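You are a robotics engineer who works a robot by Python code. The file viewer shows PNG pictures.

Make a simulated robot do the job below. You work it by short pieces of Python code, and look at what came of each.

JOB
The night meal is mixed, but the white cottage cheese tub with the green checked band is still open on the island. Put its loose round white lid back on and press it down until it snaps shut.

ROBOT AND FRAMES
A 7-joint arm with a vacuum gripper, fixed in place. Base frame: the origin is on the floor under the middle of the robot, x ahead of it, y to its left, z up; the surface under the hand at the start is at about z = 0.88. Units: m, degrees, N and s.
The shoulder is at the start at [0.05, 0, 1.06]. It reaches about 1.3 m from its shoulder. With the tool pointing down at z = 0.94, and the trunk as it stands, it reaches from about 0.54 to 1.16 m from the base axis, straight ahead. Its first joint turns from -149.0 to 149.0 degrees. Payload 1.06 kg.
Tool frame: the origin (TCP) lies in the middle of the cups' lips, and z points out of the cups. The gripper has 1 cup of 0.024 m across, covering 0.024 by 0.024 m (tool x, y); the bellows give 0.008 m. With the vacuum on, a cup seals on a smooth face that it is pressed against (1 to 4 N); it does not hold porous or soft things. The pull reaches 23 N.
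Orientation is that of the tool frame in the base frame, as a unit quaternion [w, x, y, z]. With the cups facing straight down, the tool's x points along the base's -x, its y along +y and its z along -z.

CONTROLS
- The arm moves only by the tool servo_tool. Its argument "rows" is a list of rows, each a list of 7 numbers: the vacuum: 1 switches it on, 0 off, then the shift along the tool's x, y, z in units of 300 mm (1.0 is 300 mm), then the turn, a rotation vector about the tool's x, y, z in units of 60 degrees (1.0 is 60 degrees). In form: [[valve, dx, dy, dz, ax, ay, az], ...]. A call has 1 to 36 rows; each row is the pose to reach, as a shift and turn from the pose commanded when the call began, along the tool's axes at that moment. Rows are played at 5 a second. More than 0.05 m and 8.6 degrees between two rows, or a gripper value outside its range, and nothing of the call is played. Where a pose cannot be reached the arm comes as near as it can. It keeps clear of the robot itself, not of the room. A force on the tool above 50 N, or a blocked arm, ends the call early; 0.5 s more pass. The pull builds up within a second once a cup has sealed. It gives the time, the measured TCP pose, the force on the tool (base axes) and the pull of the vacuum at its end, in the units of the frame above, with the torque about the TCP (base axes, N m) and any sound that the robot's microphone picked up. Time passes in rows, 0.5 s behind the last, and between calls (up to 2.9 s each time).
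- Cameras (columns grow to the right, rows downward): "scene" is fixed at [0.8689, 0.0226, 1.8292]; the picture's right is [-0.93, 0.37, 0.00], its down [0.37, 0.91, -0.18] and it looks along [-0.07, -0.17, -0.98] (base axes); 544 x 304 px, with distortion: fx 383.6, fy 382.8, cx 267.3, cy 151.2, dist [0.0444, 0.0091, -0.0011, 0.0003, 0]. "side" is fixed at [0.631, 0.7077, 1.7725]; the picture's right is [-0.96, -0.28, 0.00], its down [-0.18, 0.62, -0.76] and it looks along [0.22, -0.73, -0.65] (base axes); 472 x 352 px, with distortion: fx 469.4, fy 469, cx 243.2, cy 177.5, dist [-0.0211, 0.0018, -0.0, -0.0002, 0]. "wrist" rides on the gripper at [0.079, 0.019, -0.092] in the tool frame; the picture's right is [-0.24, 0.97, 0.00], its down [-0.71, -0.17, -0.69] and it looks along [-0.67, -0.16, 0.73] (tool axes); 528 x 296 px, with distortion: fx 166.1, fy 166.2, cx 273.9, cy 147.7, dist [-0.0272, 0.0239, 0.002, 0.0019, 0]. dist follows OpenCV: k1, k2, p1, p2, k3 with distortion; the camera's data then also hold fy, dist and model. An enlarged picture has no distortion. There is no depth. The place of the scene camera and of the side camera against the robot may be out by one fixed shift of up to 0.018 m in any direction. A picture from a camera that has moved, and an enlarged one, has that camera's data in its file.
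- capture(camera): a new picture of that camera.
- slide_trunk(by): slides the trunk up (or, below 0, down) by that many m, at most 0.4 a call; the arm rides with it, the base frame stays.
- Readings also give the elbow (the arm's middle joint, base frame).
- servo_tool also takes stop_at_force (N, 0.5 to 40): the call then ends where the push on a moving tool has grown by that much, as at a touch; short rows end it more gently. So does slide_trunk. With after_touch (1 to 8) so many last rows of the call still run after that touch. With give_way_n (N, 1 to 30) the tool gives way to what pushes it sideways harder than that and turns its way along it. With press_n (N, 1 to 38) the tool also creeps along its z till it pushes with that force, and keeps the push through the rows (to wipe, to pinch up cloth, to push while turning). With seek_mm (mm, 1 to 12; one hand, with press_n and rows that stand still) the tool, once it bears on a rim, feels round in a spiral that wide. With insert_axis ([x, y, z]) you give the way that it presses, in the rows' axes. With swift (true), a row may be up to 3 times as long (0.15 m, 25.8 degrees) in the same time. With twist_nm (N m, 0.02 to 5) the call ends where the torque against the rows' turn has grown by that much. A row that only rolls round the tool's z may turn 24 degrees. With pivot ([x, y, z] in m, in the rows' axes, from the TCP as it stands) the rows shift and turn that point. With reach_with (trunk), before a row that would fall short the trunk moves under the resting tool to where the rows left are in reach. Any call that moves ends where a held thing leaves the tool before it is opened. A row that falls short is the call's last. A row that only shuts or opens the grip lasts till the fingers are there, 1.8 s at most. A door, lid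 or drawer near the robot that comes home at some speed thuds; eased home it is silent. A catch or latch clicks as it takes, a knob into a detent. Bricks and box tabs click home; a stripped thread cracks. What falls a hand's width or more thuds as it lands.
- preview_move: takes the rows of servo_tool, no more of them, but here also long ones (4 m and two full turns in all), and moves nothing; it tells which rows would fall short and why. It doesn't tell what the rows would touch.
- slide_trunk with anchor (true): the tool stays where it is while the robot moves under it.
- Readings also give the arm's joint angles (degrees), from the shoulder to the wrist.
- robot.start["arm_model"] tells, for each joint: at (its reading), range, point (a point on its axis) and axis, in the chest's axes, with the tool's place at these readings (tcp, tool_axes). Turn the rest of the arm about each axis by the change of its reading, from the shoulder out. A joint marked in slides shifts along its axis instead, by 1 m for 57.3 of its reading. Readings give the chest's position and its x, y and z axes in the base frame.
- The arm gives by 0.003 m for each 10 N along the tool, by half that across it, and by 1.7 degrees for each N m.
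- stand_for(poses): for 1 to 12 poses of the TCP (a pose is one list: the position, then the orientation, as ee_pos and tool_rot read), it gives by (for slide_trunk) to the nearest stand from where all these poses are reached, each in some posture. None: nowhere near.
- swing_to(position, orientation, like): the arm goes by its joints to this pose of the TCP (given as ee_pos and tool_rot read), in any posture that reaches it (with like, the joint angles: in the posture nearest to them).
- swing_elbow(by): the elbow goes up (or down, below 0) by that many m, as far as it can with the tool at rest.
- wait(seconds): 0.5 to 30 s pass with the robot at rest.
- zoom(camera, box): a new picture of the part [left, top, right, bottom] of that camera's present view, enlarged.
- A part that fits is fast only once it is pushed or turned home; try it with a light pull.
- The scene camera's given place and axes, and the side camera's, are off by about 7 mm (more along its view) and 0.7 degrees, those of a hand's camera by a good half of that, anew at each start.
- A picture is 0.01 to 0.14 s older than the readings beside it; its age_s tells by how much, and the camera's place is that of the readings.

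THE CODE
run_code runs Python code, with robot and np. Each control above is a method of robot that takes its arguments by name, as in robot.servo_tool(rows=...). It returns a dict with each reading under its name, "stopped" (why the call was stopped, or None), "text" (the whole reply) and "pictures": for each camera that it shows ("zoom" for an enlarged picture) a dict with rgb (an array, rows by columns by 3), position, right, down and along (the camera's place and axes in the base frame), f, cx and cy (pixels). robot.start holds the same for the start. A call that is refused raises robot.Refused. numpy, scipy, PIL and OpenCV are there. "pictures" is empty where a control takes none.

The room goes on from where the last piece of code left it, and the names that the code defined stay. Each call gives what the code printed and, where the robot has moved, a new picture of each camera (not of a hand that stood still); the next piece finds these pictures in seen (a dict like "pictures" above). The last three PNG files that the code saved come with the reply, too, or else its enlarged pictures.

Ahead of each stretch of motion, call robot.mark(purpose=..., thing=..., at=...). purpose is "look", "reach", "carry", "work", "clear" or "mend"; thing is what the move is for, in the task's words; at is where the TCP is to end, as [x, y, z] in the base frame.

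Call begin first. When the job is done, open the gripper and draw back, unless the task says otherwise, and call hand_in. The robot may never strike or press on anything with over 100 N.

Request:
begin()

```text
The code runs in /workdir/runs/start0.
t: 0.0
ee_pos: [0.8735, -0.3449, 1.1511]
tool_rot: [0.0, 0.0, 1.0, 0.001]
ft_force: [0.0, 0.7, 0.0]
moment: [0.0, 0.02, -0.04]
pull: 0.1
joint angles: [22.7, 107.6, 12.4, 13.7, 0.0, -107.6, -22.7]
elbow: [0.786, -0.307, 1.3134]
trunk travel left (down, up): [-0.555, 0.155]
chest position: [-0.0004, 0.0003, 1.0602]
chest axes: [[1.0, -0.0002, 0.0], [0.0002, 1.0, 0.0], [0.0, 0.0, 1.0]]
at 0 s; pictures: scene, wrist, side
```

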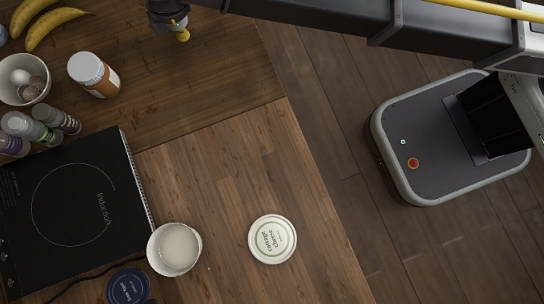

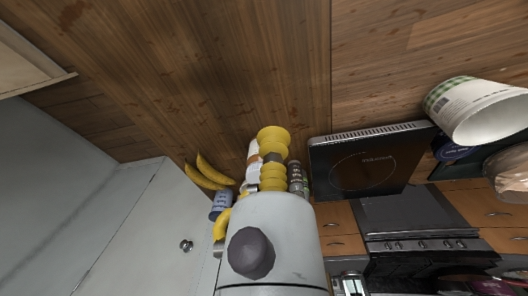

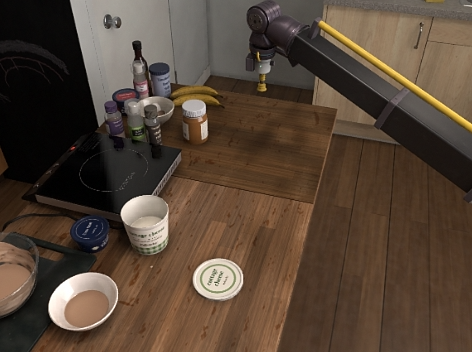

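```python
print(robot.start.keys())
print(robot.start['text'])
print(robot.start['arm_model'])
for k,v in robot.start['pictures'].items():
    print(k,{a:b for a,b in v.items() if a!='rgb'})
from PIL import Image
Z={}
def zoom(name,cam,box):
    r=robot.zoom(camera=cam,box=box)
    p=r['pictures']['zoom']
    Z[name]=p
    Image.fromarray(p['rgb']).save(name+'.png')
    print(name,p['rgb'].shape,{a:b for a,b in p.items() if a!='rgb'})
    return p
zoom('sc_lid','scene',[232,199,312,279])
zoom('sc_tub','scene',[134,209,214,289])
zoom('si_tub','side',[105,185,185,265])
```

```text
dict_keys(['stopped', 'text', 't', 'ee_pos', 'tool_rot', 'ft_force', 'moment', 'pull', 'joint angles', 'elbow', 'trunk travel left (down, up)', 'chest position', 'chest axes', 'pictures', 'arm_model'])
t: 0.0
ee_pos: [0.8735, -0.3449, 1.1511]
tool_rot: [0.0, 0.0, 1.0, 0.001]
ft_force: [0.0, 0.7, 0.0]
moment: [0.0, 0.02, -0.04]
pull: 0.1
joint angles: [22.7, 107.6, 12.4, 13.7, 0.0, -107.6, -22.7]
elbow: [0.786, -0.307, 1.3134]
trunk travel left (down, up): [-0.555, 0.155]
chest position: [-0.0004, 0.0003, 1.0602]
chest axes: [[1.0, -0.0002, 0.0], [0.0002, 1.0, 0.0], [0.0, 0.0, 1.0]]
{'at': [22.7, 107.63, 12.44, 13.74, 0.0, -107.63, -22.69], 'range': [[-147.0, 147.0], [38.0, 138.0], [0.0, 18.0], [0.0, 18.0], [-164.0, 164.0], [-115.0, 115.0], [-172.0, 172.0]], 'point': [[0.05, 0.0, -0.1299], [0.05, 0.0, 0.0001], [0.5574, -0.2122, 0.1749], [0.7858, -0.3077, 0.2536], [0.7858, -0.3077, 0.2536], [0.8737, -0.3445, 0.2839], [0.8737, -0.3445, 0.2189]], 'axis': [[0.0, 0.0, -1.0], [-0.3859, -0.9226, 0.0], [0.8792, -0.3677, 0.303], [0.8792, -0.3677, 0.303], [0.8792, -0.3677, 0.303], [-0.3859, -0.9226, 0.0], [0.0001, 0.0, -1.0]], 'slides': [False, False, True, True, False, False, False], 'tcp': [0.8737, -0.3445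, 0.0909], 'tool_axes': [[-1.0, 0.0002, -0.0001], [0.0002, 1.0, 0.0], [0.0001, 0.0, -1.0]]}
scene {'position': array([0.8689, 0.0226, 1.8292]), 'right': array([-0.9271,  0.3747,  0.    ]), 'down': array([ 0.3685,  0.9118, -0.1814]), 'along': array([-0.068 , -0.1681, -0.9834]), 'f': 383.6, 'cx': 267.3, 'cy': 151.2, 'fy': 382.8, 'dist': array([ 0.0444,  0.0091, -0.0011,  0.0003,  0.    ]), 'model': 'radial', 'age_s': 0.026}
wrist {'position': array([ 0.7953, -0.3253,  1.2424]), 'right': array([ 2.345e-01,  9.722e-01, -1.000e-04]), 'down': array([ 0.7085, -0.1708,  0.6847]), 'along': array([ 0.6656, -0.1606, -0.7288]), 'f': 166.1, 'cx': 273.9, 'cy': 147.7, 'fy': 166.2, 'dist': array([-0.0272,  0.0239,  0.002 ,  0.0019,  0.    ]), 'model': 'radial', 'age_s': 0.034}
side {'position': array([0.631 , 0.7077, 1.7725]), 'right': array([-0.9588, -0.2841,  0.    ]), 'down': array([-0.1846,  0.6231, -0.7601]), 'along': array([ 0.2159, -0.7288, -0.6498]), 'f': 469.4, 'cx': 243.2, 'cy': 177.5, 'fy': 469.0, 'dist': array([-0.0211,  0.0018, -0.    , -0.0002,  0.    ]), 'model': 'radial', 'age_s': 0.049}
sc_lid (307, 544, 3) {'position': array([0.8689, 0.0226, 1.8292]), 'right': array([-0.9271,  0.3747,  0.    ]), 'down': array([ 0.3685,  0.9118, -0.1814]), 'along': array([-0.068 , -0.1681, -0.9834]), 'f': 1478.2, 'cx': 253.8, 'cy': -184.4, 'age_s': 0.026}
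sc_tub (307, 544, 3) {'position': array([0.8689, 0.0226, 1.8292]), 'right': array([-0.9271,  0.3747,  0.    ]), 'down': array([ 0.3685,  0.9118, -0.1814]), 'along': array([-0.068 , -0.1681, -0.9834]), 'f': 1478.2, 'cx': 629.4, 'cy': -222.1, 'age_s': 0.026}
si_tub (351, 472, 3) {'position': array([0.631 , 0.7077, 1.7725]), 'right': array([-0.9588, -0.2841,  0.    ]), 'down': array([-0.1846,  0.6231, -0.7601]), 'along': array([ 0.2159, -0.7288, -0.6498]), 'f': 2051.5, 'cx': 665.9, 'cy': -32.8, 'age_s': 0.049}
at 0 s; pictures: sc_lid.png, sc_tub.png, si_tub.png
```

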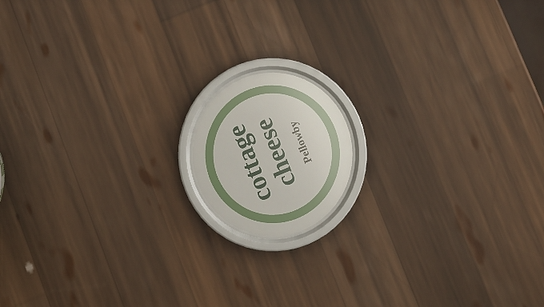

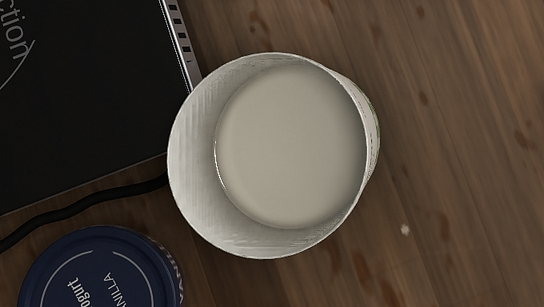

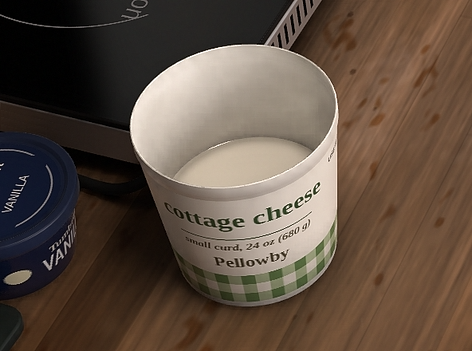

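```python
zoom('si_lid','side',[178,249,258,309])
zoom('si_cup','side',[224,52,303,111])
zoom('sc_cup','scene',[135,0,226,51])
```

```text
si_lid (351, 472, 3) {'position': array([0.631 , 0.7077, 1.7725]), 'right': array([-0.9588, -0.2841,  0.    ]), 'down': array([-0.1846,  0.6231, -0.7601]), 'along': array([ 0.2159, -0.7288, -0.6498]), 'f': 2733.5, 'cx': 382.8, 'cy': -417.2, 'age_s': 0.049}
si_cup (351, 472, 3) {'position': array([0.631 , 0.7077, 1.7725]), 'right': array([-0.9588, -0.2841,  0.    ]), 'down': array([-0.1846,  0.6231, -0.7601]), 'along': array([ 0.2159, -0.7288, -0.6498]), 'f': 2779.5, 'cx': 115.3, 'cy': 744.8, 'age_s': 0.049}
sc_cup (307, 544, 3) {'position': array([0.8689, 0.0226, 1.8292]), 'right': array([-0.9271,  0.3747,  0.    ]), 'down': array([ 0.3685,  0.9118, -0.1814]), 'along': array([-0.068 , -0.1681, -0.9834]), 'f': 2313.2, 'cx': 790.8, 'cy': 906.2, 'age_s': 0.026}
at 0 s; pictures: si_lid.png, si_cup.png, sc_cup.png
```

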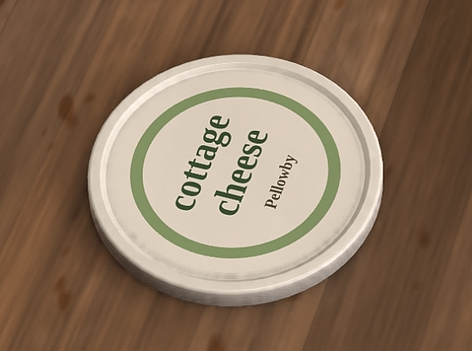

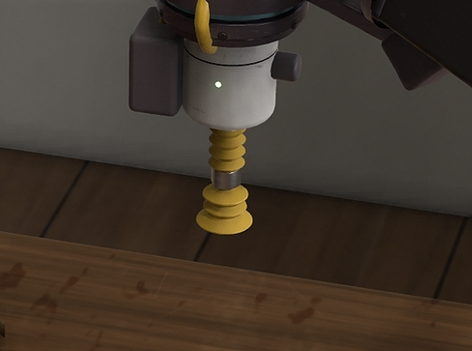

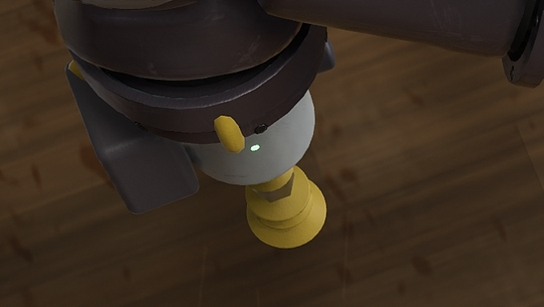

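```python
import cv2
from scipy.optimize import least_squares
from scipy.spatial.transform import Rotation as Rot
from scipy import ndimage as ndi
def camR(p):
    R=np.array([p['right'],p['down'],p['along']],float)
    u,s,vt=np.linalg.svd(R); return u@vt
def proj(p,X):
    X=np.atleast_2d(X); c=(X-p['position'])@camR(p).T
    x=c[:,0]/c[:,2]; y=c[:,1]/c[:,2]
    if 'dist' in p:
        k1,k2,p1,p2,k3=p['dist']; r2=x*x+y*y; rad=1+k1*r2+k2*r2**2+k3*r2**3
        x,y=x*rad+2*p1*x*y+p2*(r2+2*x*x), y*rad+p1*(r2+2*y*y)+2*p2*x*y
    return np.stack([p['f']*x+p['cx'],p.get('fy',p['f'])*y+p['cy']],1)
def ray(p,uv):
    uv=np.atleast_2d(np.array(uv,float))
    K=np.array([[p['f'],0,p['cx']],[0,p.get('fy',p['f']),p['cy']],[0,0,1]])
    if 'dist' in p:
        n=cv2.undistortPointsIter(uv.reshape(-1,1,2),K,np.array(p['dist']),None,None,(3,100,1e-9)).reshape(-1,2)
    else: n=(uv-K[:2,2])/[K[0,0],K[1,1]]
    d=np.c_[n,np.ones(len(n))]@camR(p)
    return d/np.linalg.norm(d,axis=1)[:,None]
def onz(p,uv,z):
    d=ray(p,uv); t=(z-p['position'][2])/d[:,2]; return p['position']+d*t[:,None]
def tri(obs):
    A=np.zeros((3,3));b=np.zeros(3)
    for p,uv in obs:
        d=ray(p,uv)[0]; M=np.eye(3)-np.outer(d,d); A+=M; b+=M@p['position']
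    X=np.linalg.solve(A,b)
    return X,[np.linalg.norm(np.cross(X-p['position'],ray(p,uv)[0])) for p,uv in obs]
ee=np.array(robot.start['ee_pos'])
print(proj(Z['si_cup'],ee),proj(Z['sc_cup'],ee))
print(tri([(Z['si_cup'],[224.5,221]),(Z['sc_cup'],[286.5,210])]))
print('lid',tri([(Z['si_lid'],[236,173]),(Z['sc_lid'],[272.5,154])]))
print('tub',tri([(Z['si_tub'],[234,116]),(Z['sc_tub'],[267,155])]))
for n in ['si_cup','sc_cup','sc_tub']:
    Image.fromarray(Z[n]['rgb']).resize((Z[n]['rgb'].shape[1]*2,Z[n]['rgb'].shape[0]*2),Image.BICUBIC).save(n+'_2.png')
```

```text
[[266.40604518 226.12868447]] [[339.83163511 237.97927249]]
(array([ 0.89132868, -0.36298096,  1.14186585]), [np.float64(0.005645769511909767), np.float64(0.005645769511909824)])
lid (array([0.8777828 , 0.06653203, 0.87339823]), [np.float64(0.004845254905236572), np.float64(0.004845254905236495)])
tub (array([1.08351194, 0.00147094, 0.9752006 ]), [np.float64(0.004676817048651719), np.float64(0.00467681704865151)])
at 0 s; pictures: si_cup_2.png, sc_cup_2.png, sc_tub_2.png
```

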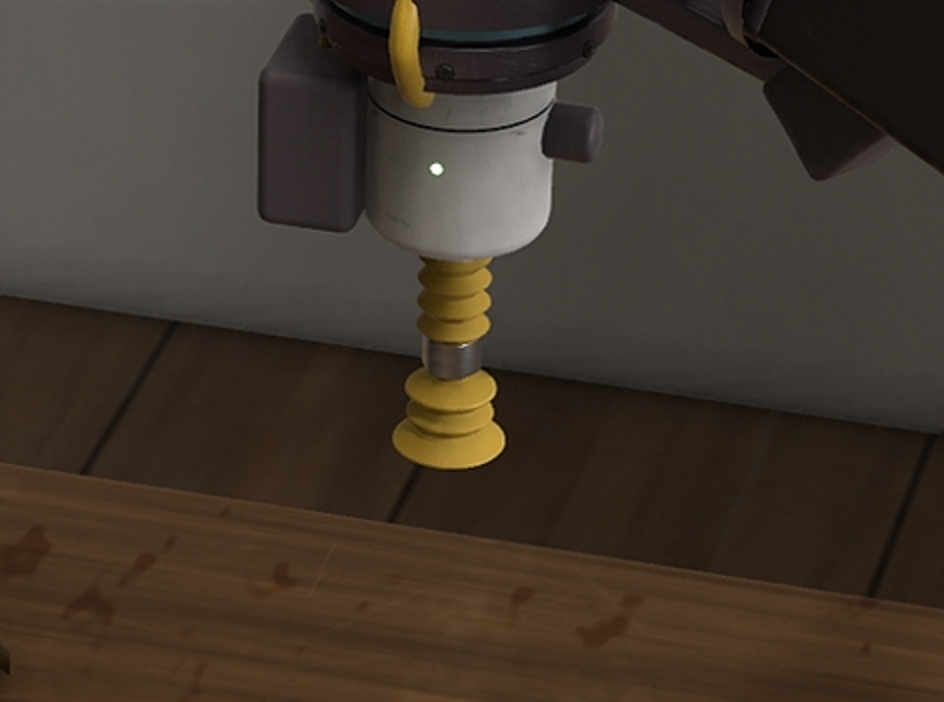

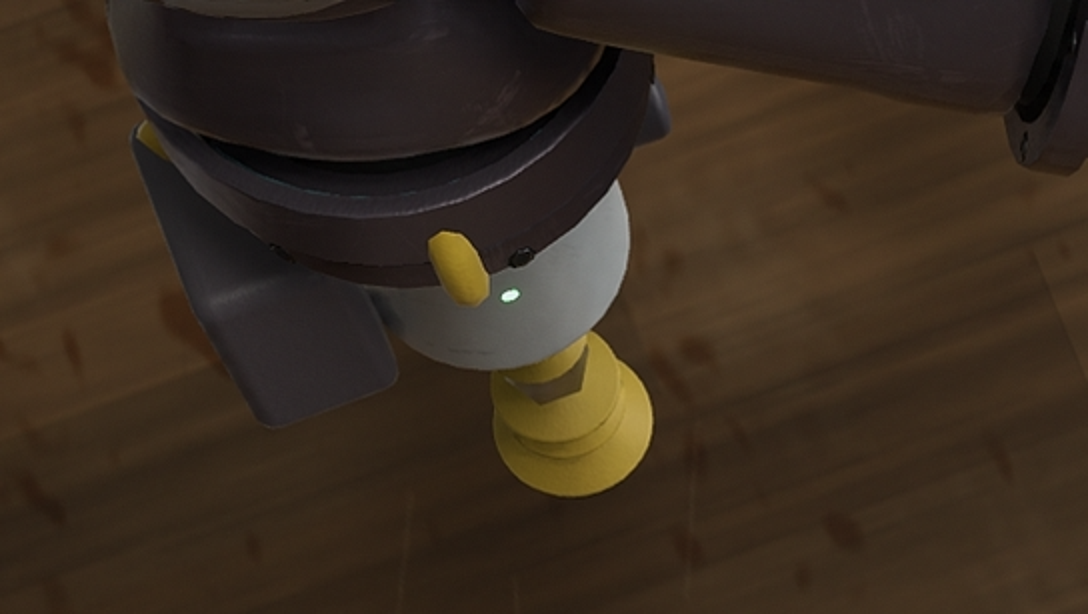

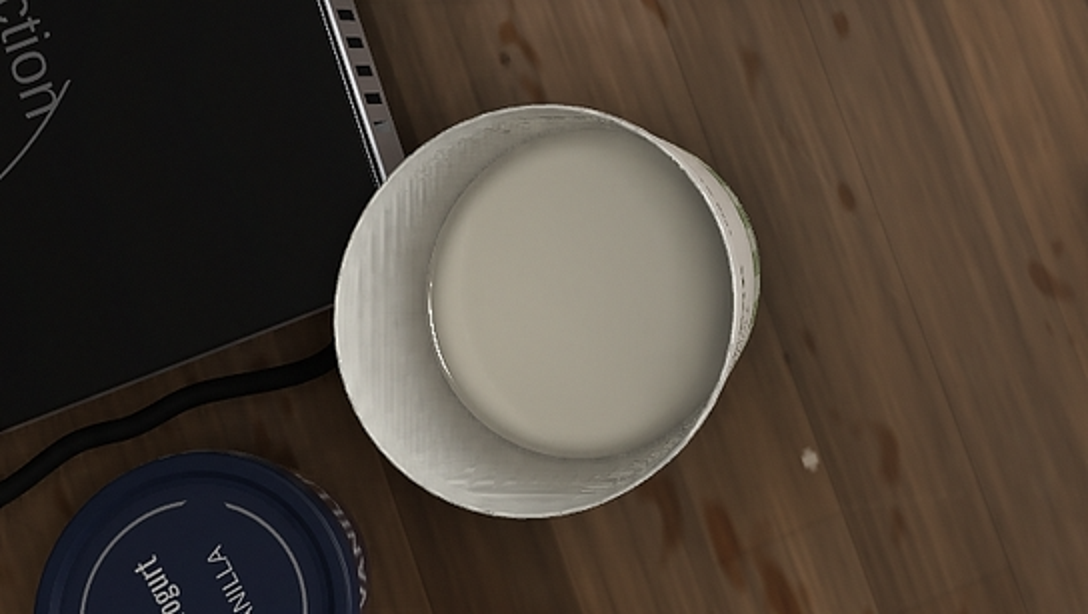

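```python
POSE={}
cur=dict(robot.start)
def zoom(name,cam,box,save=True):
    r=robot.zoom(camera=cam,box=box)
    p=dict(r['pictures']['zoom']); p['cam']=cam; p['ee']=np.array(cur['ee_pos']); p['q']=np.array(cur['tool_rot'])
    Z[name]=p
    if save: Image.fromarray(p['rgb']).save(name+'.png')
    print(name,p['rgb'].shape,p['f'],p['cx'],p['cy'])
    return p
for n in Z:
    Z[n]=dict(Z[n]); Z[n]['cam']='scene' if n.startswith('sc') else 'side'; Z[n]['ee']=ee; Z[n]['q']=np.array(cur['tool_rot'])
for c in ['scene','side','wrist']:
    p=dict(robot.start['pictures'][c]); p['cam']=c; p['ee']=ee; p['q']=np.array(cur['tool_rot']); Z['full0_'+c]=p
zoom('w0_cup','wrist',[229,120,317,170])
zoom('w0_tub','wrist',[388,68,528,148])
zoom('w0_hob','wrist',[290,110,450,205])
print(repr(robot.start['ee_pos']),repr(robot.start['tool_rot']))
```

```text
w0_cup (296, 528, 3) 980.9 269.7 164.3
w0_tub (296, 528, 3) 610.3 -388.3 295.5
w0_hob (296, 528, 3) 516.0 -33.2 118.1
[0.8735, -0.3449, 1.1511] [0.0, 0.0, 1.0, 0.001]
at 0 s; pictures: w0_cup.png, w0_tub.png, w0_hob.png
```

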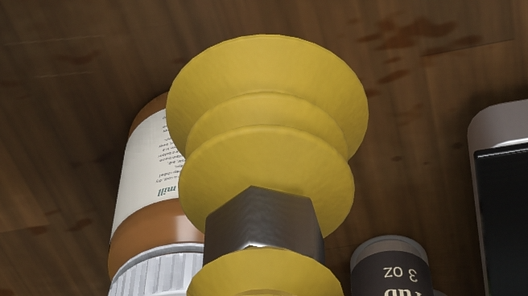

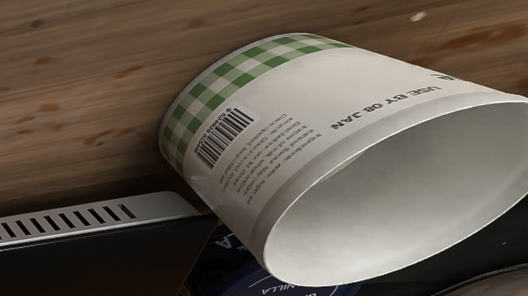

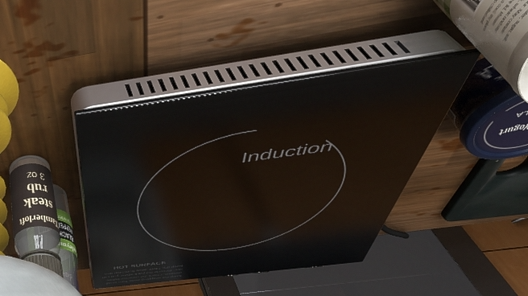

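```python
def qR(q): return Rot.from_quat([q[1],q[2],q[3],q[0]]).as_matrix()
def path_rows(pts,n,valve):
    # pts: function s->base position ; eased
    p0=np.array(cur['ee_pos']); R=qR(cur['tool_rot']); rows=[]
    for i in range(1,n+1):
        t=i/n; s=t*t*(3-2*t)
        d=R.T@(pts(s)-p0)/0.3
        rows.append([valve,*map(float,d),0,0,0])
    return rows
def bez(P):
    P=[np.array(p,float) for p in P]
    def f(s):
        Q=P
        while len(Q)>1: Q=[(1-s)*a+s*b for a,b in zip(Q[:-1],Q[1:])]
        return Q[0]
    return f
def go(rows,**kw):
    global cur
    r=robot.servo_tool(rows=rows,**kw); cur=r; print(r['text']); return r
tgt=[0.860,0.085,0.945]
rows=path_rows(bez([cur['ee_pos'],[0.862,0.02,1.08],tgt]),20,0)
print(robot.preview_move(rows=rows)['text'])
print(robot.stand_for(poses=[[0.86,0.085,0.88,0,0,1,0],[1.066,0.02,0.98,0,0,1,0],[1.066,0.02,1.1,0,0,1,0]])['text'])
print(np.max(np.linalg.norm(np.diff(np.array(rows)[:,1:4],axis=0),axis=1))*.3)
robot.mark(purpose='reach',thing='the loose round white lid',at=tgt)
r=go(rows)
```

```text
every row is in reach
by: 0.1
0.04004766793494142
t: 4.5
ee_pos: [0.8619, 0.0861, 0.9435]
tool_rot: [0.0, 0.0, 1.0, 0.001]
ft_force: [0.2, 0.1, 0.7]
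moment: [0.02, -0.02, 0.01]
pull: 0.1
joint angles: [-6.0, 95.3, 9.1, 10.3, 0.0, -95.3, 6.0]
elbow: [0.7627, 0.0748, 1.1255]
joints allow a turn about the tool's z of: [160.0, -170.0]
trunk travel left (down, up): [-0.555, 0.155]
chest position: [-0.0004, 0.0004, 1.0602]
chest axes: [[1.0, 0.0, 0.0], [0.0, 1.0, -0.0001], [0.0, 0.0001, 1.0]]
at 4 s; pictures: scene, wrist, side
```

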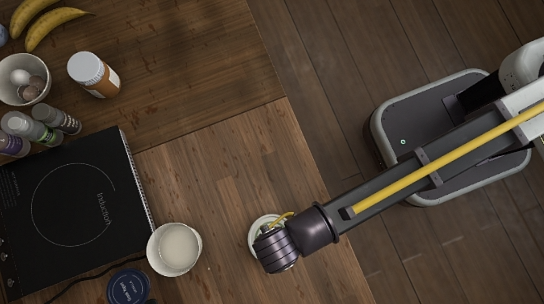

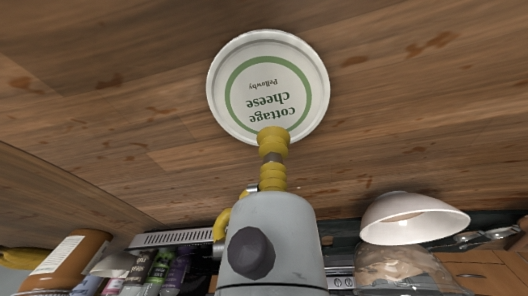

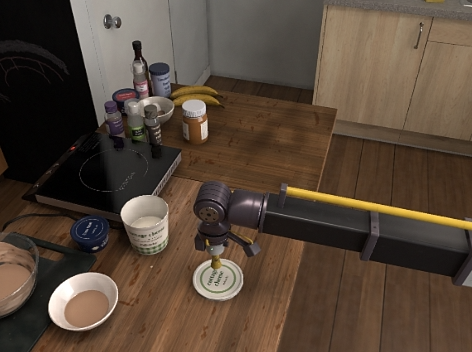

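```python
def keepfull(tag):
    for c in seen:
        p=dict(seen[c]); p['cam']=c; p['ee']=np.array(cur['ee_pos']); p['q']=np.array(cur['tool_rot']); Z[tag+'_'+c]=p
keepfull('full1')
print({a:b for a,b in seen['wrist'].items() if a!='rgb'})
r=robot.capture(camera='wrist'); print(r['text'], r.keys())
zoom('w1_lid','wrist',[158,24,380,148])
zoom('si1_lid','side',[178,246,258,306])
zoom('sc1_lid','scene',[225,205,345,280])
print({a:b for a,b in Z['w1_lid'].items() if a!='rgb'})
```

```text
{'position': array([0.7822, 0.1047, 1.0336]), 'right': array([ 2.366e-01,  9.717e-01, -7.000e-04]), 'down': array([ 0.7072, -0.1717,  0.6859]), 'along': array([ 0.6663, -0.1627, -0.7277]), 'f': 166.1, 'cx': 273.9, 'cy': 147.7, 'fy': 166.2, 'dist': array([-0.0272,  0.0239,  0.002 ,  0.0019,  0.    ]), 'model': 'radial', 'age_s': 0.04}
taken dict_keys(['stopped', 'text', 'taken', 'pictures'])
w1_lid (296, 528, 3) 391.3 276.6 295.0
si1_lid (351, 472, 3) 2729.6 382.8 -398.8
sc1_lid (307, 544, 3) 1578.2 199.4 -221.6
{'position': array([0.7822, 0.1047, 1.0336]), 'right': array([ 2.366e-01,  9.717e-01, -7.000e-04]), 'down': array([ 0.7072, -0.1717,  0.6859]), 'along': array([ 0.6663, -0.1627, -0.7277]), 'f': 391.3, 'cx': 276.6, 'cy': 295.0, 'age_s': 0.04, 'cam': 'wrist', 'ee': array([0.8619, 0.0861, 0.9435]), 'q': array([0.   , 0.   , 1.   , 0.001])}
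at 4 s; pictures: w1_lid.png, si1_lid.png, sc1_lid.png
```

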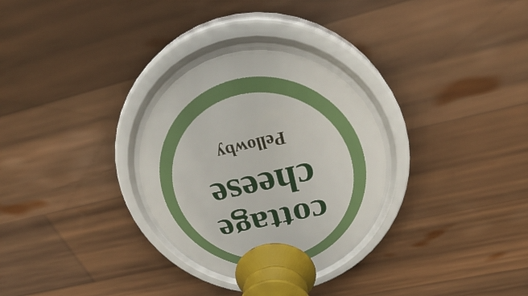

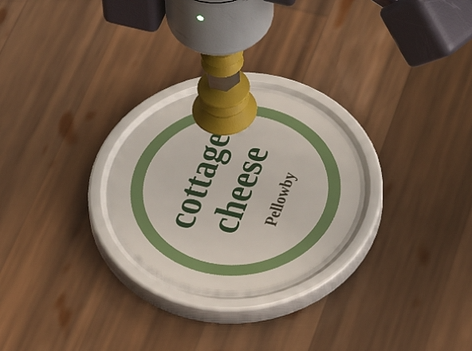

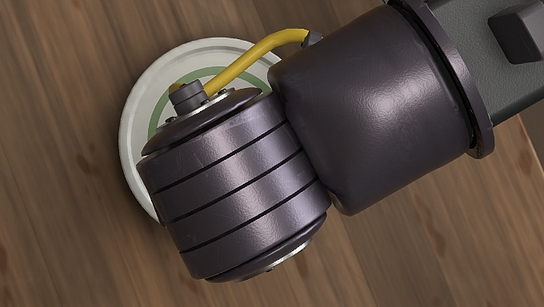

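```python
def circ(c,r,th,Rm=None):
    P=np.stack([r*np.cos(th),r*np.sin(th),0*th],1)
    if Rm is not None: P=P@Rm.T
    return P+np.array(c)
def ell_pts(e,n=180):
    (cx,cy),(a,b),ang=e; t=np.linspace(0,2*np.pi,n,endpoint=False); A=np.radians(ang)
    x=a/2*np.cos(t); y=b/2*np.sin(t)
    return np.stack([cx+x*np.cos(A)-y*np.sin(A),cy+x*np.sin(A)+y*np.cos(A)],1)
def edges(F,pts,sign,w=5,thr=3):
    # pts closed curve; sign=+1: F rises outward
    c=pts.mean(0); T=np.roll(pts,-1,0)-np.roll(pts,1,0); N=np.stack([T[:,1],-T[:,0]],1); N/=np.linalg.norm(N,axis=1)[:,None]
    N*=np.sign(((pts-c)*N).sum(1))[:,None]
    s=np.arange(-w,w+.01,0.25); out=[]
    for p,n in zip(pts,N):
        q=p+s[:,None]*n
        if q[:,0].min()<1 or q[:,1].min()<1 or q[:,0].max()>F.shape[1]-2 or q[:,1].max()>F.shape[0]-2: continue
        v=ndi.map_coordinates(F,[q[:,1],q[:,0]],order=1)
        g=ndi.gaussian_filter1d(v,3,order=1,mode='nearest')*4
        g=g*sign if sign else abs(g)
        i=np.argmax(g)
        if g[i]>thr and 1<i<len(s)-2:
            d=0.5*(g[i-1]-g[i+1])/(g[i-1]-2*g[i]+g[i+1]); out.append(p+(s[i]+d*.25)*n)
    return np.array(out)
def ell_res(e,P):
    Q=ell_pts(e,2000); from scipy.spatial import cKDTree
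    return cKDTree(Q).query(P)[0]
def rfit(P,tol=0.8):
    best=None; rng=np.random.default_rng(0)
    for k in range(150):
        S=P[rng.choice(len(P),7,replace=False)]
        try: e=cv2.fitEllipse(S.astype(np.float32))
        except: continue
        if not np.all(np.isfinite(e[1])): continue
        m=ell_res(e,P)<tol
        if best is None or m.sum()>best.sum(): best=m
    for k in range(3):
        e=cv2.fitEllipse(P[best].astype(np.float32)); best=ell_res(e,P)<tol
    return e,P[best]
def gray(n): return Z[n]['rgb'].astype(float).mean(2)
def yel(n):
    a=Z[n]['rgb'].astype(float); return (a[...,0]+a[...,1])/2-a[...,2]
def init(ptslist): return ell_pts(cv2.fitEllipse(np.array(ptslist,np.float32)))
E={}
def grab(n,key,F,pts,sign,w=5,thr=3,mask=None,tol=0.8):
    P=edges(F,pts,sign,w,thr)
    if mask is not None: P=P[mask(P)]
    e,P=rfit(P,tol); E[(n,key)]=P; print(n,key,len(P),np.round(e[0],2),np.round(e[1],2)); return e
def show(n,extra=None,s=2):
    im=cv2.resize(Z[n]['rgb'],None,fx=s,fy=s,interpolation=cv2.INTER_CUBIC)
    for (m,k),P in E.items():
        if m==n:
            for p in P: cv2.circle(im,(int(round((p[0]+.5)*s-.5)),int(round((p[1]+.5)*s-.5))),1,(255,0,0),-1)
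    if extra is not None:
        for p in extra: cv2.circle(im,(int(round((p[0]+.5)*s-.5)),int(round((p[1]+.5)*s-.5))),1,(0,255,255),-1)
    return im
grab('w1_lid','ro',gray('w1_lid'),init([[160,170],[262,77],[366,175],[200,245],[335,240],[190,103],[335,105]]),+1,6)
grab('w1_lid','ri',gray('w1_lid'),init([[173,170],[262,92],[354,175],[205,236],[325,235],[198,115],[328,117]]),-1,6)
grab('si_lid','ro',gray('si_lid'),init([[131,178],[240,87],[341,168],[232,258],[163,112],[310,233]]),+1,6)
grab('si_lid','ri',gray('si_lid'),init([[144,178],[240,98],[328,168],[232,247],[172,120],[300,225]]),-1,6)
grab('sc_lid','ro',gray('sc_lid'),ell_pts(((272.5,153),(135,136),0)),+1,4)
grab('sc_lid','ri',gray('sc_lid'),ell_pts(((272.5,153),(118,119),0)),-1,4)
grab('si_cup','cup',yel('si_cup'),ell_pts(((224.5,219.5),(56,29),0)),-1,3,mask=lambda P:P[:,1]>215)
grab('sc_cup','cup',yel('sc_cup'),ell_pts(((286.5,211),(80,73),-15)),-1,4,mask=lambda P:(P[:,1]>212)|((P[:,0]>315)&(P[:,1]>185)))
grab('si1_lid','cup',yel('si1_lid'),ell_pts(((225,110),(66,50),0)),-1,4,mask=lambda P:P[:,1]>101)
grab('w0_cup','cup',yel('w0_cup'),init([[166,112],[268,35],[369,116],[195,58],[340,60],[178,148],[357,152]]),-1,5,mask=lambda P:P[:,1]<148)
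grab('sc_tub','rim',gray('sc_tub'),init([[167,160],[270,52],[369,150],[262,259],[193,92],[335,230]]),-1,4,mask=lambda P:~((P[:,0]>318)&(P[:,1]<205)))
grab('si_tub','rim',gray('si_tub'),init([[130,125],[240,44],[338,105],[225,189],[165,68],[310,60]]),-1,4,mask=lambda P:P[:,1]<125-(P[:,0]-130)*0.1)
def sheet(ns,name):
    ims=[show(n) for n in ns]; W=max(i.shape[1] for i in ims)
    Image.fromarray(np.vstack([np.pad(i,((0,0),(0,W-i.shape[1]),(0,0))) for i in ims])).save(name)
sheet(['w1_lid','si1_lid'],'a.png'); sheet(['w0_cup','sc_cup'],'b.png'); sheet(['sc_tub','si_tub'],'c.png')
```

```text
w1_lid ro 163 [262.34 171.61] [190.54 206.99]
w1_lid ri 161 [262.41 175.52] [166.97 181.99]
si_lid ro 180 [234.89 172.41] [170.66 210.84]
si_lid ri 180 [234.94 171.86] [150.53 185.88]
sc_lid ro 180 [272.08 153.7 ] [134.6  137.84]
sc_lid ri 180 [272.07 153.58] [118.69 121.55]
si_cup cup 108 [224.   219.08] [29.73 56.3 ]
sc_cup cup 112 [285.98 210.53] [74.23 80.17]
si1_lid cup 111 [224.23 109.11] [51.12 64.79]
w0_cup cup 116 [266.69 112.1 ] [156.85 202.76]
sc_tub rim 134 [267.88 155.08] [199.61 209.93]
si_tub rim 88 [233.38 116.02] [141.56 209.59]
at 4 s; pictures: a.png, b.png, c.png
```

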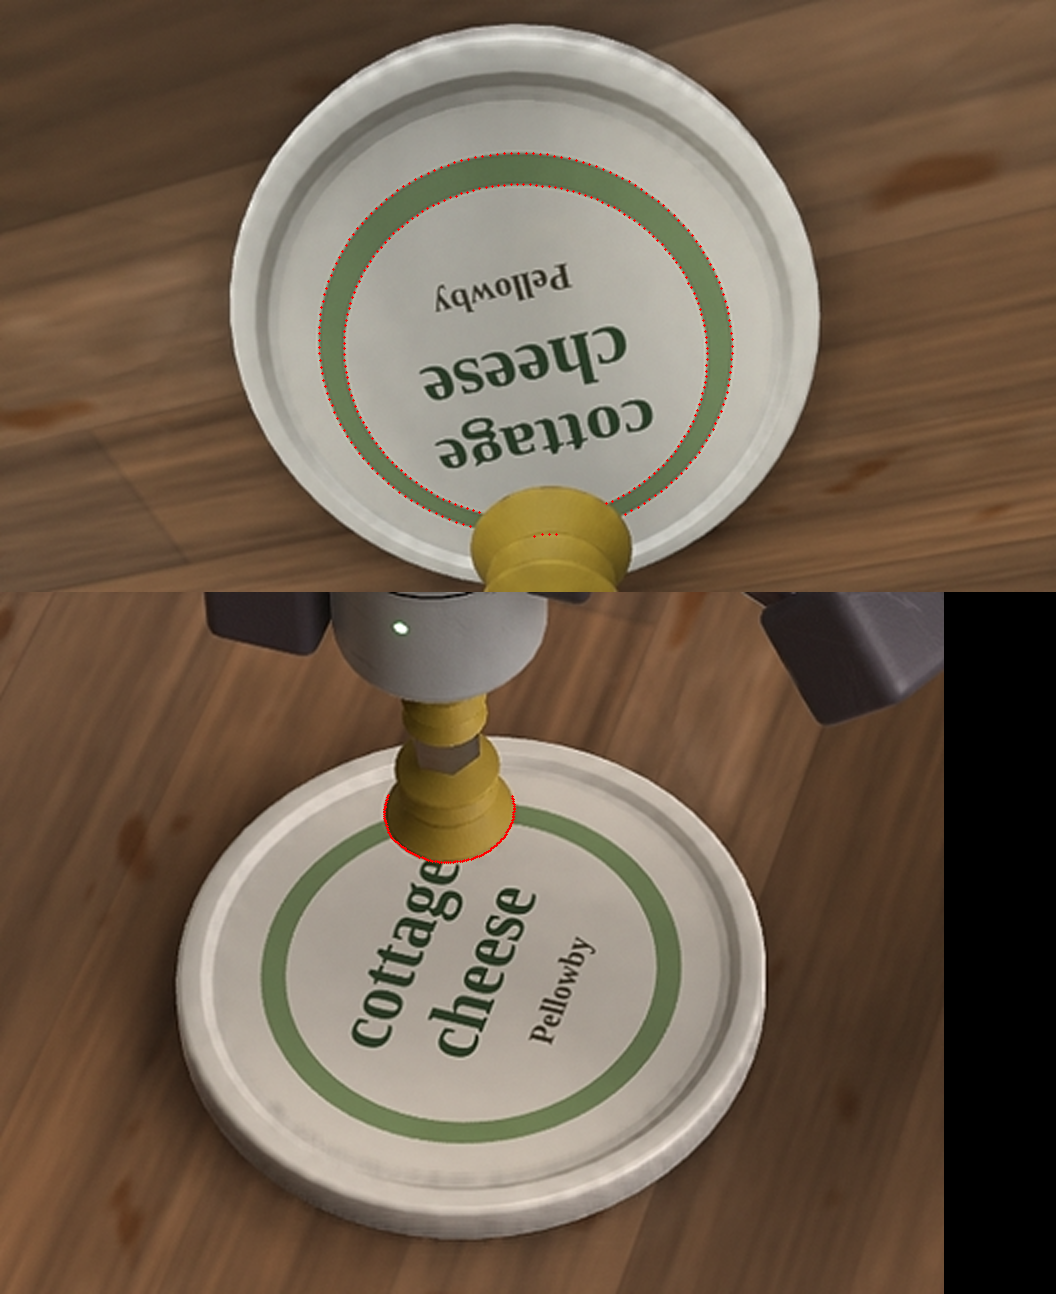

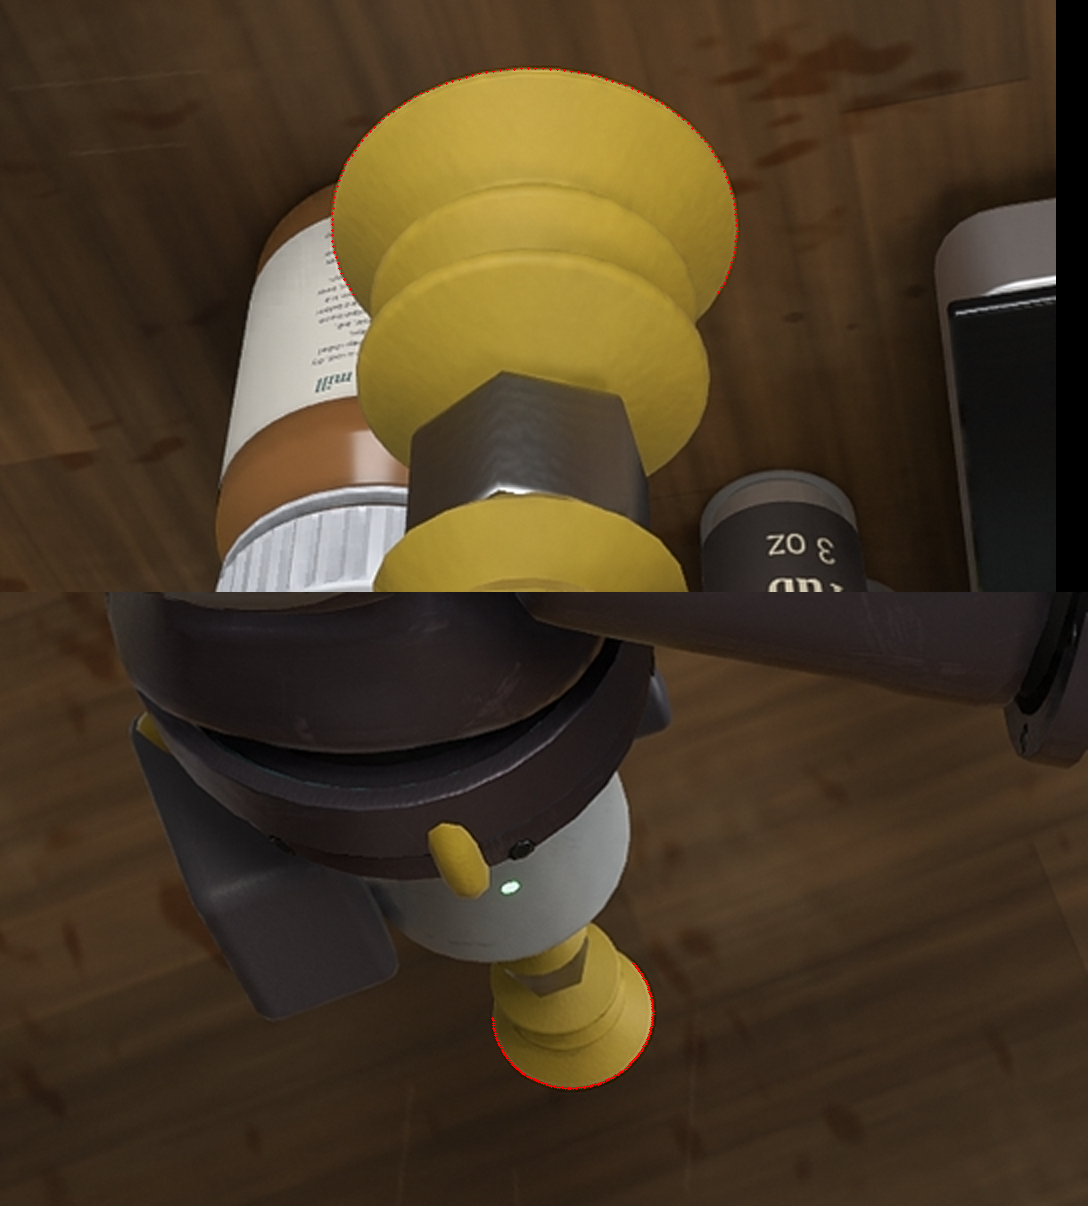

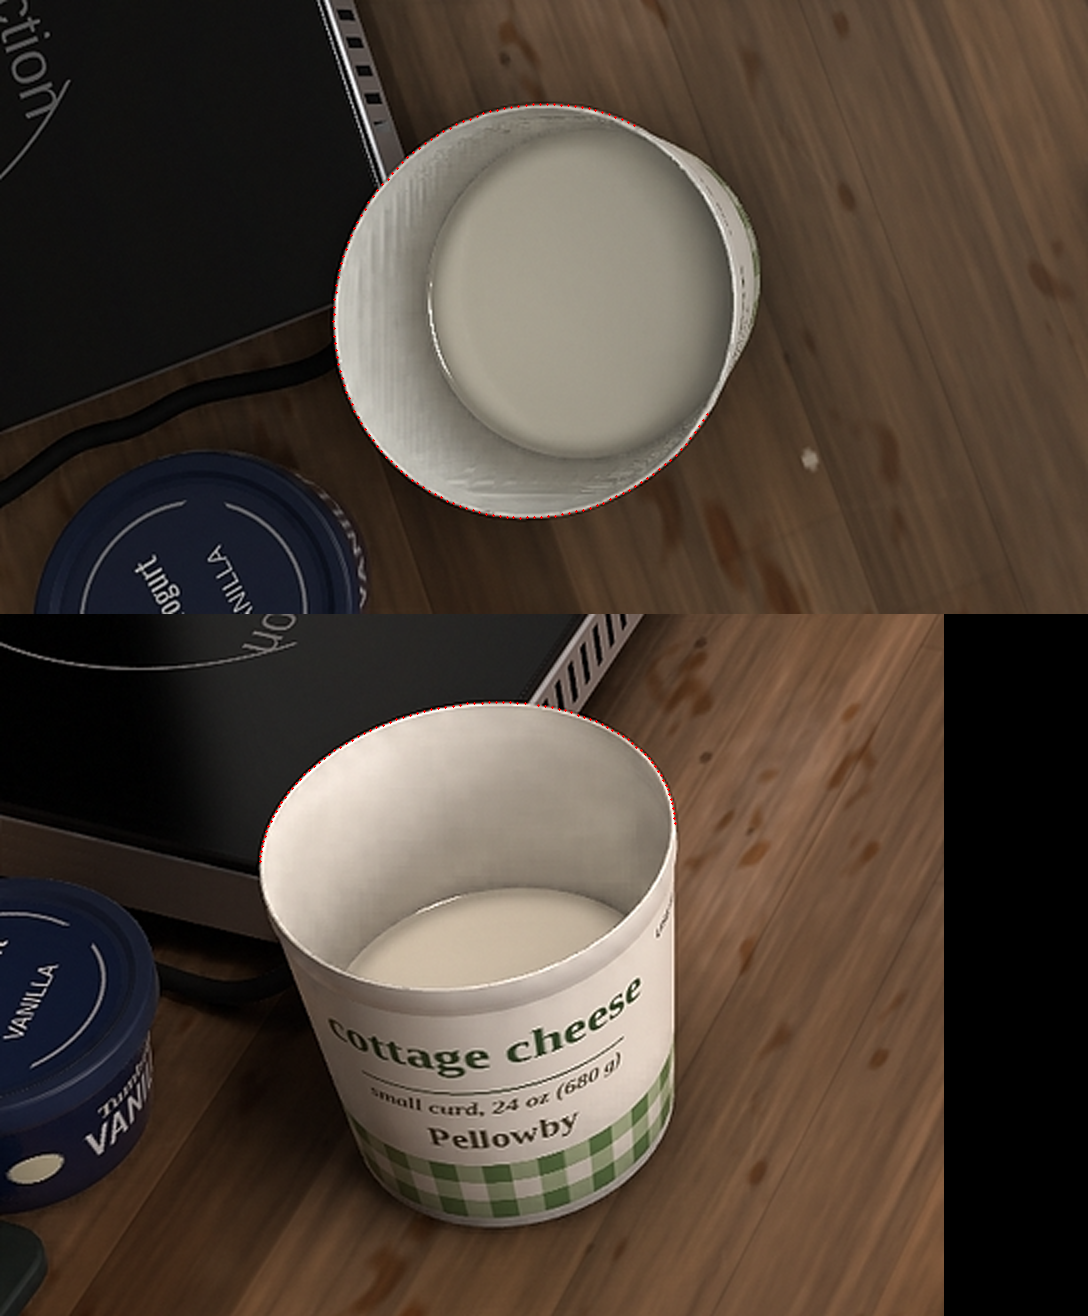

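```python
grab('w0_tub','rim',gray('w0_tub'),init([[264,252],[285,281],[330,288],[400,276],[470,242],[525,198],[480,99],[400,114],[320,170]]),-1,5,mask=lambda P:P[:,1]>262-(P[:,0]-264)*0.35)
Rt0=qR(robot.start['tool_rot'])
Wrot=camR(Z['full0_wrist'])@Rt0   # cam axes in tool frame (rows)
print(Wrot, camR(Z['full1_wrist'])@qR(cur['tool_rot']))
def posekey(p): return tuple(np.round(p['ee'],4))
class BA:
    def __init__(s): s.n={}; s.x0=[]; s.sig=[]
    def add(s,k,v,sig):
        v=np.atleast_1d(np.array(v,float)); s.n[k]=slice(len(s.x0),len(s.x0)+len(v)); s.x0+=list(v); s.sig+=list(np.ones(len(v))*sig)
    def un(s,x): return {k:x[i] for k,i in s.n.items()}
def toolpose(key,v):
    return np.array(key)+v[('e',key)], Rot.from_rotvec(v[('er',key)]).as_matrix()@TR[key]
def camfix(p,v):
    q=dict(p); c=p['cam']
    if c=='wrist':
        e,Rt=toolpose(posekey(p),v)
        q['position']=e+Rt@(np.array([0.079,0.019,-0.0915])+v['wp'])
        R=Wrot@Rot.from_rotvec(v['wr']).as_matrix().T@Rt.T
    else:
        q['position']=p['position']+v['sh']+v[c+'p']; R=camR(p)@Rot.from_rotvec(v[c+'r']).as_matrix().T
    q['right'],q['down'],q['along']=R; q['cx']=p['cx']-0.5; q['cy']=p['cy']-0.5
    return q
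def cres(q,P,c,r,Rm=np.eye(3)):
    d=ray(q,P); n=Rm[:,2]; t=((c-q['position'])@n)/(d@n); X=q['position']+d*t[:,None]
    L=(X-c)@Rm; th=np.arctan2(L[:,1],L[:,0])
    a=proj(q,circ(c,r,th,Rm)); b=proj(q,circ(c,r,th+1e-3,Rm)); T=b-a; N=np.stack([T[:,1],-T[:,0]],1); N/=np.linalg.norm(N,axis=1)[:,None]
    return ((P-a)*N).sum(1)
def model(n,k,v):
    p=Z[n]
    if k=='cup':
        e,Rt=toolpose(posekey(p),v); return e+Rt[:,2]*v['cupz'][0],v['cupr'][0],Rt
    if k in('ro','ri'): return v['lid'],v[k][0],np.eye(3)
    if k in('hro','hri'):
        e,Rt=toolpose(posekey(p),v); return e+Rt@v['held'],v[k[1:]][0],Rt@Rot.from_rotvec([*v['heldr'],0]).as_matrix()
    if k=='rim': return v['tub'],v['tr'][0],np.eye(3)
    if k=='rimi': return v['tub'],v['tr'][0]-v['wall'][0],np.eye(3)
    if k in EXTRA: return v['tub']+[0,0,v[k][1]],v[k][0],np.eye(3)
EXTRA={}
def solve():
    global TR
    TR={}
    for n,p in Z.items():
        if p['cam']=='wrist': TR[posekey(p)]=camR(p).T@Wrot
    b=BA()
    b.add('sh',[0,0,0],0.010)
    for c in['scene','side']: b.add(c+'p',[0,0,0],0.007); b.add(c+'r',[0,0,0],np.radians(0.5))
    b.add('wp',[0,0,0],0.003); b.add('wr',[0,0,0],np.radians(0.3))
    for key in {posekey(Z[n]) for n,k in E}: b.add(('e',key),[0,0,0],0.0007); b.add(('er',key),[0,0,0],0.001)
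    b.add('lid',[0.86,0.085,0.885],1); b.add('tub',[1.066,0.02,0.99],1); b.add('ro',0.043,1); b.add('ri',0.038,1); b.add('tr',0.058,1)
    b.add('cupr',0.012,0.0005); b.add('cupz',0,0.001); b.add('held',[0,0,0],0.01); b.add('heldr',[0,0],0.03); b.add('wall',0.001,0.001)
    for k in EXTRA: b.add(k,EXTRA[k],0.05)
    x0=np.array(b.x0); sig=np.array(b.sig)
    def f(x,rep=False):
        v=b.un(x); out=[(x-x0)/sig]
        for (n,k),P in E.items():
            r=cres(camfix(Z[n],v),P,*model(n,k,v))
            if rep: print('  ',n,k,'mean %.2f rms %.2f'%(r.mean(),np.sqrt((r**2).mean())))
            out.append(r/0.4*np.sqrt(10/len(P)))
        return np.concatenate(out)
    s=least_squares(f,x0,x_scale=0.001); f(s.x,True)
    C=np.linalg.inv(s.jac.T@s.jac); sd=b.un(np.sqrt(np.diag(C))); v=b.un(s.x)
    for k in v: print(k,np.round(v[k],4),np.round(sd[k],4))
    return v
V=solve()
```

```text
w0_tub rim 32 [411.9  195.73] [125.97 323.48]
[[-0.23446582  0.97212221  0.00204455]
 [-0.70851226 -0.16944503 -0.68505384]
 [-0.66560961 -0.1620703   0.72848957]] [[-0.2365576   0.97161393  0.00262206]
 [-0.70716991 -0.17032187 -0.6862224 ]
 [-0.66629665 -0.16418537  0.72738706]]
   w1_lid ro mean -0.02 rms 0.12
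   w1_lid ri mean -0.06 rms 0.11
   si_lid ro mean 0.15 rms 0.22
   si_lid ri mean 0.15 rms 0.21
   sc_lid ro mean -0.15 rms 0.18
   sc_lid ri mean -0.11 rms 0.14
   si_cup cup mean 1.45 rms 8.28
   sc_cup cup mean -0.01 rms 19.17
   si1_lid cup mean -0.05 rms 0.27
   w0_cup cup mean -0.18 rms 0.39
   sc_tub rim mean -0.26 rms 0.39
   si_tub rim mean 0.14 rms 0.29
   w0_tub rim mean 0.07 rms 0.57
sh [-0.0181  0.0081  0.0176] [0.005  0.0049 0.0048]
scenep [-0.004  -0.0059  0.0064] [0.0051 0.0052 0.0045]
scener [ 0.0128 -0.01    0.0079] [0.0047 0.0047 0.0034]
sidep [-0.0048  0.0098  0.0022] [0.0049 0.0049 0.0046]
sider [-0.001   0.0039  0.0031] [0.0019 0.0023 0.0021]
wp [-0.0012  0.0027 -0.002 ] [0.0003 0.0003 0.001 ]
wr [ 0.006  -0.0023  0.0225] [0.0017 0.0023 0.0024]
('e', (np.float64(0.8619), np.float64(0.0861), np.float64(0.9435))) [-0.0007 -0.0006 -0.0003] [0.0007 0.0007 0.0006]
('er', (np.float64(0.8619), np.float64(0.0861), np.float64(0.9435))) [-0.0001 -0.001   0.0001] [0.001 0.001 0.001]
('e', (np.float64(0.8735), np.float64(-0.3449), np.float64(1.1511))) [0.0008 0.0005 0.0002] [0.0007 0.0007 0.0006]
('er', (np.float64(0.8735), np.float64(-0.3449), np.float64(1.1511))) [ 0.0009  0.0016 -0.0009] [0.001 0.001 0.001]
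lid [0.8603 0.0799 0.8861] [0.0007 0.0007 0.0012]
tub [1.0682 0.0145 0.9884] [0.0007 0.0009 0.0013]
ro [0.0429] [0.0001]
ri [0.0378] [0.0001]
tr [0.0572] [0.0001]
cupr [0.0128] [0.]
cupz [0.0004] [0.0009]
held [0. 0. 0.] [0.01 0.01 0.01]
heldr [0. 0.] [0.03 0.03]
wall [0.001] [0.001]
at 4 s; pictures: none, as the robot has not moved
```

```python
RD=np.diag([-1.,1,-1])
M=(camR(Z['full0_wrist'])+camR(Z['full1_wrist']))/2@RD; u,s_,vt=np.linalg.svd(M); Wrot=u@vt
INIT={'sh':[-0.018,0.018,0.009],'scenep':[-0.005,0,0],'sidep':[0.005,0,0]}
def solve(verbose=True):
    global TR
    TR={}
    for n,p in Z.items():
        if p['cam']=='wrist':
            u,s_,vt=np.linalg.svd(camR(p).T@Wrot+qR(p['q'])); TR[posekey(p)]=u@vt
    b=BA()
    b.add('sh',[0,0,0],0.010)
    for c in['scene','side']: b.add(c+'p',[0,0,0],0.007); b.add(c+'r',[0,0,0],np.radians(0.6))
    b.add('wp',[0,0,0],0.003); b.add('wr',[0,0,0],np.radians(0.4))
    for key in sorted({posekey(Z[n]) for n,k in E}): b.add(('e',key),[0,0,0],0.0007); b.add(('er',key),[0,0,0],0.001)
    b.add('lid',[0.86,0.085,0.885],1); b.add('tub',[1.066,0.02,0.99],1); b.add('ro',0.043,1); b.add('ri',0.038,1); b.add('tr',0.058,1)
    b.add('cupr',0.012,0.001); b.add('cupz',0,0.001); b.add('held',[0,0,0],0.01); b.add('heldr',[0,0],0.03); b.add('wall',0.001,0.001)
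    for k in EXTRA: b.add(k,EXTRA[k],0.05)
    x0=np.array(b.x0); sig=np.array(b.sig); xi=x0.copy()
    for k in INIT:
        if k in b.n: xi[b.n[k]]=INIT[k]
    th=np.linspace(0,2*np.pi,60,endpoint=False)
    cen={nk:np.array(cv2.fitEllipse(P.astype(np.float32))[0]) for nk,P in E.items() if len(P)>80}
    def f0(x):
        v=b.un(x); out=[(x-x0)/sig]
        for (n,k),c in cen.items():
            Q=proj(camfix(Z[n],v),circ(*model(n,k,v)[:2],th,model(n,k,v)[2])); out.append(((Q.max(0)+Q.min(0))/2-c)/2)
        return np.concatenate(out)
    if 'wp' not in INIT: xi=least_squares(f0,xi,x_scale=0.001).x
    def f(x,rep=False):
        v=b.un(x); out=[(x-x0)/sig]
        for (n,k),P in E.items():
            r=cres(camfix(Z[n],v),P,*model(n,k,v))
            if rep: print('  ',n,k,'mean %.2f rms %.2f'%(r.mean(),np.sqrt((r**2).mean())))
            out.append(r/0.4*np.sqrt((4 if k=='cup' else 10)/len(P)))
        return np.concatenate(out)
    s=least_squares(f,xi,x_scale=0.001); f(s.x,verbose)
    C=np.linalg.inv(s.jac.T@s.jac); sd=b.un(np.sqrt(np.diag(C))); v=b.un(s.x)
    print('cost',s.cost)
    for k in v: print(k if isinstance(k,str) else (k[0],[float(a) for a in k[1]]),np.round(v[k],4),np.round(sd[k],4))
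    return v
V=solve()
```

```text
w1_lid ro mean 0.02 rms 0.11
   w1_lid ri mean -0.02 rms 0.09
   si_lid ro mean -0.02 rms 0.08
   si_lid ri mean 0.01 rms 0.07
   sc_lid ro mean -0.00 rms 0.08
   sc_lid ri mean 0.02 rms 0.09
   si_cup cup mean -0.01 rms 0.16
   sc_cup cup mean 0.04 rms 0.14
   si1_lid cup mean -0.06 rms 0.18
   w0_cup cup mean 0.02 rms 0.32
   sc_tub rim mean -0.02 rms 0.20
   si_tub rim mean 0.01 rms 0.11
   w0_tub rim mean 0.00 rms 0.23
cost 9.728393317057943
sh [-0.0057  0.0068  0.0019] [0.0051 0.0049 0.0048]
scenep [-0.0009  0.0018  0.0002] [0.0052 0.0052 0.0045]
scener [ 0.0083  0.0063 -0.0035] [0.0046 0.0051 0.0037]
sidep [-0.0019  0.0015  0.0007] [0.005  0.0049 0.0047]
sider [-0.002   0.0071 -0.0075] [0.0021 0.0024 0.0023]
wp [-0.0024  0.0008 -0.0004] [0.0003 0.0003 0.001 ]
wr [ 0.0059 -0.0021  0.0046] [0.0019 0.0025 0.0026]
('e', [0.8619, 0.0861, 0.9435]) [-0.0002 -0.0001  0.    ] [0.0007 0.0007 0.0006]
('er', [0.8619, 0.0861, 0.9435]) [-0.0001 -0.0001 -0.    ] [0.001 0.001 0.001]
('e', [0.8735, -0.3449, 1.1511]) [ 0.0002  0.     -0.    ] [0.0007 0.0007 0.0006]
('er', [0.8735, -0.3449, 1.1511]) [-0.     -0.0001 -0.0001] [0.001 0.001 0.001]
lid [0.8607 0.0806 0.8882] [0.0007 0.0007 0.0012]
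tub [1.0632 0.0151 0.9887] [0.0007 0.0009 0.0013]
ro [0.0419] [0.0001]
ri [0.037] [0.0001]
tr [0.0556] [0.0001]
cupr [0.0125] [0.]
cupz [0.0001] [0.0009]
held [0. 0. 0.] [0.01 0.01 0.01]
heldr [0. 0.] [0.03 0.03]
wall [0.001] [0.001]
at 4 s; pictures: none, as the robot has not moved
```

```python
INIT={k:V[k] for k in V if isinstance(k,str)}
def rel(d,valve): 
    t=RD.T@np.array(d,float)/0.3; return [valve,*map(float,t),0,0,0]
print(robot.preview_move(rows=[rel([0,-0.005,-0.06],0),rel([0.05,-0.02,0.1],0),rel([0.2,-0.07,0.1],0),rel([0.2,-0.07,0.025],0)])['text'])
lat=np.array([-0.0010,-0.0054])
zs=list(np.arange(1,11)*0.0048)+list(0.048+np.arange(1,9)*0.002)
rows=[]
for z in zs:
    s=min(1,z/0.035); s=s*s*(3-2*s)
    rows.append(rel([*(lat*s),-z],1 if z>0.04 else 0))
robot.mark(purpose='reach',thing='the loose round white lid',at=[0.8607,0.0806,0.886])
r=go(rows,stop_at_force=3)
```

```text
every row is in reach
t: 8.1
ee_pos: [0.8605, 0.081, 0.8892]
tool_rot: [0.0, 0.0, 1.0, 0.001]
ft_force: [-0.1, -0.1, 0.4]
moment: [0.01, -0.01, 0.01]
pull: 22.8
joint angles: [-5.6, 91.6, 9.0, 10.1, 0.0, -91.6, 5.7]
elbow: [0.7606, 0.0706, 1.0799]
joints allow a turn about the tool's z of: [160.0, -170.0]
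trunk travel left (down, up): [-0.555, 0.155]
chest position: [-0.0004, 0.0004, 1.0602]
chest axes: [[1.0, 0.0, 0.0], [0.0, 1.0, -0.0001], [0.0, 0.0001, 1.0]]
stopped in row 15: the force on the tool changed by as much as was asked; the commanded pose now lies on the row's line, as far along as the tool got
at 8 s; pictures: scene, wrist, side
```

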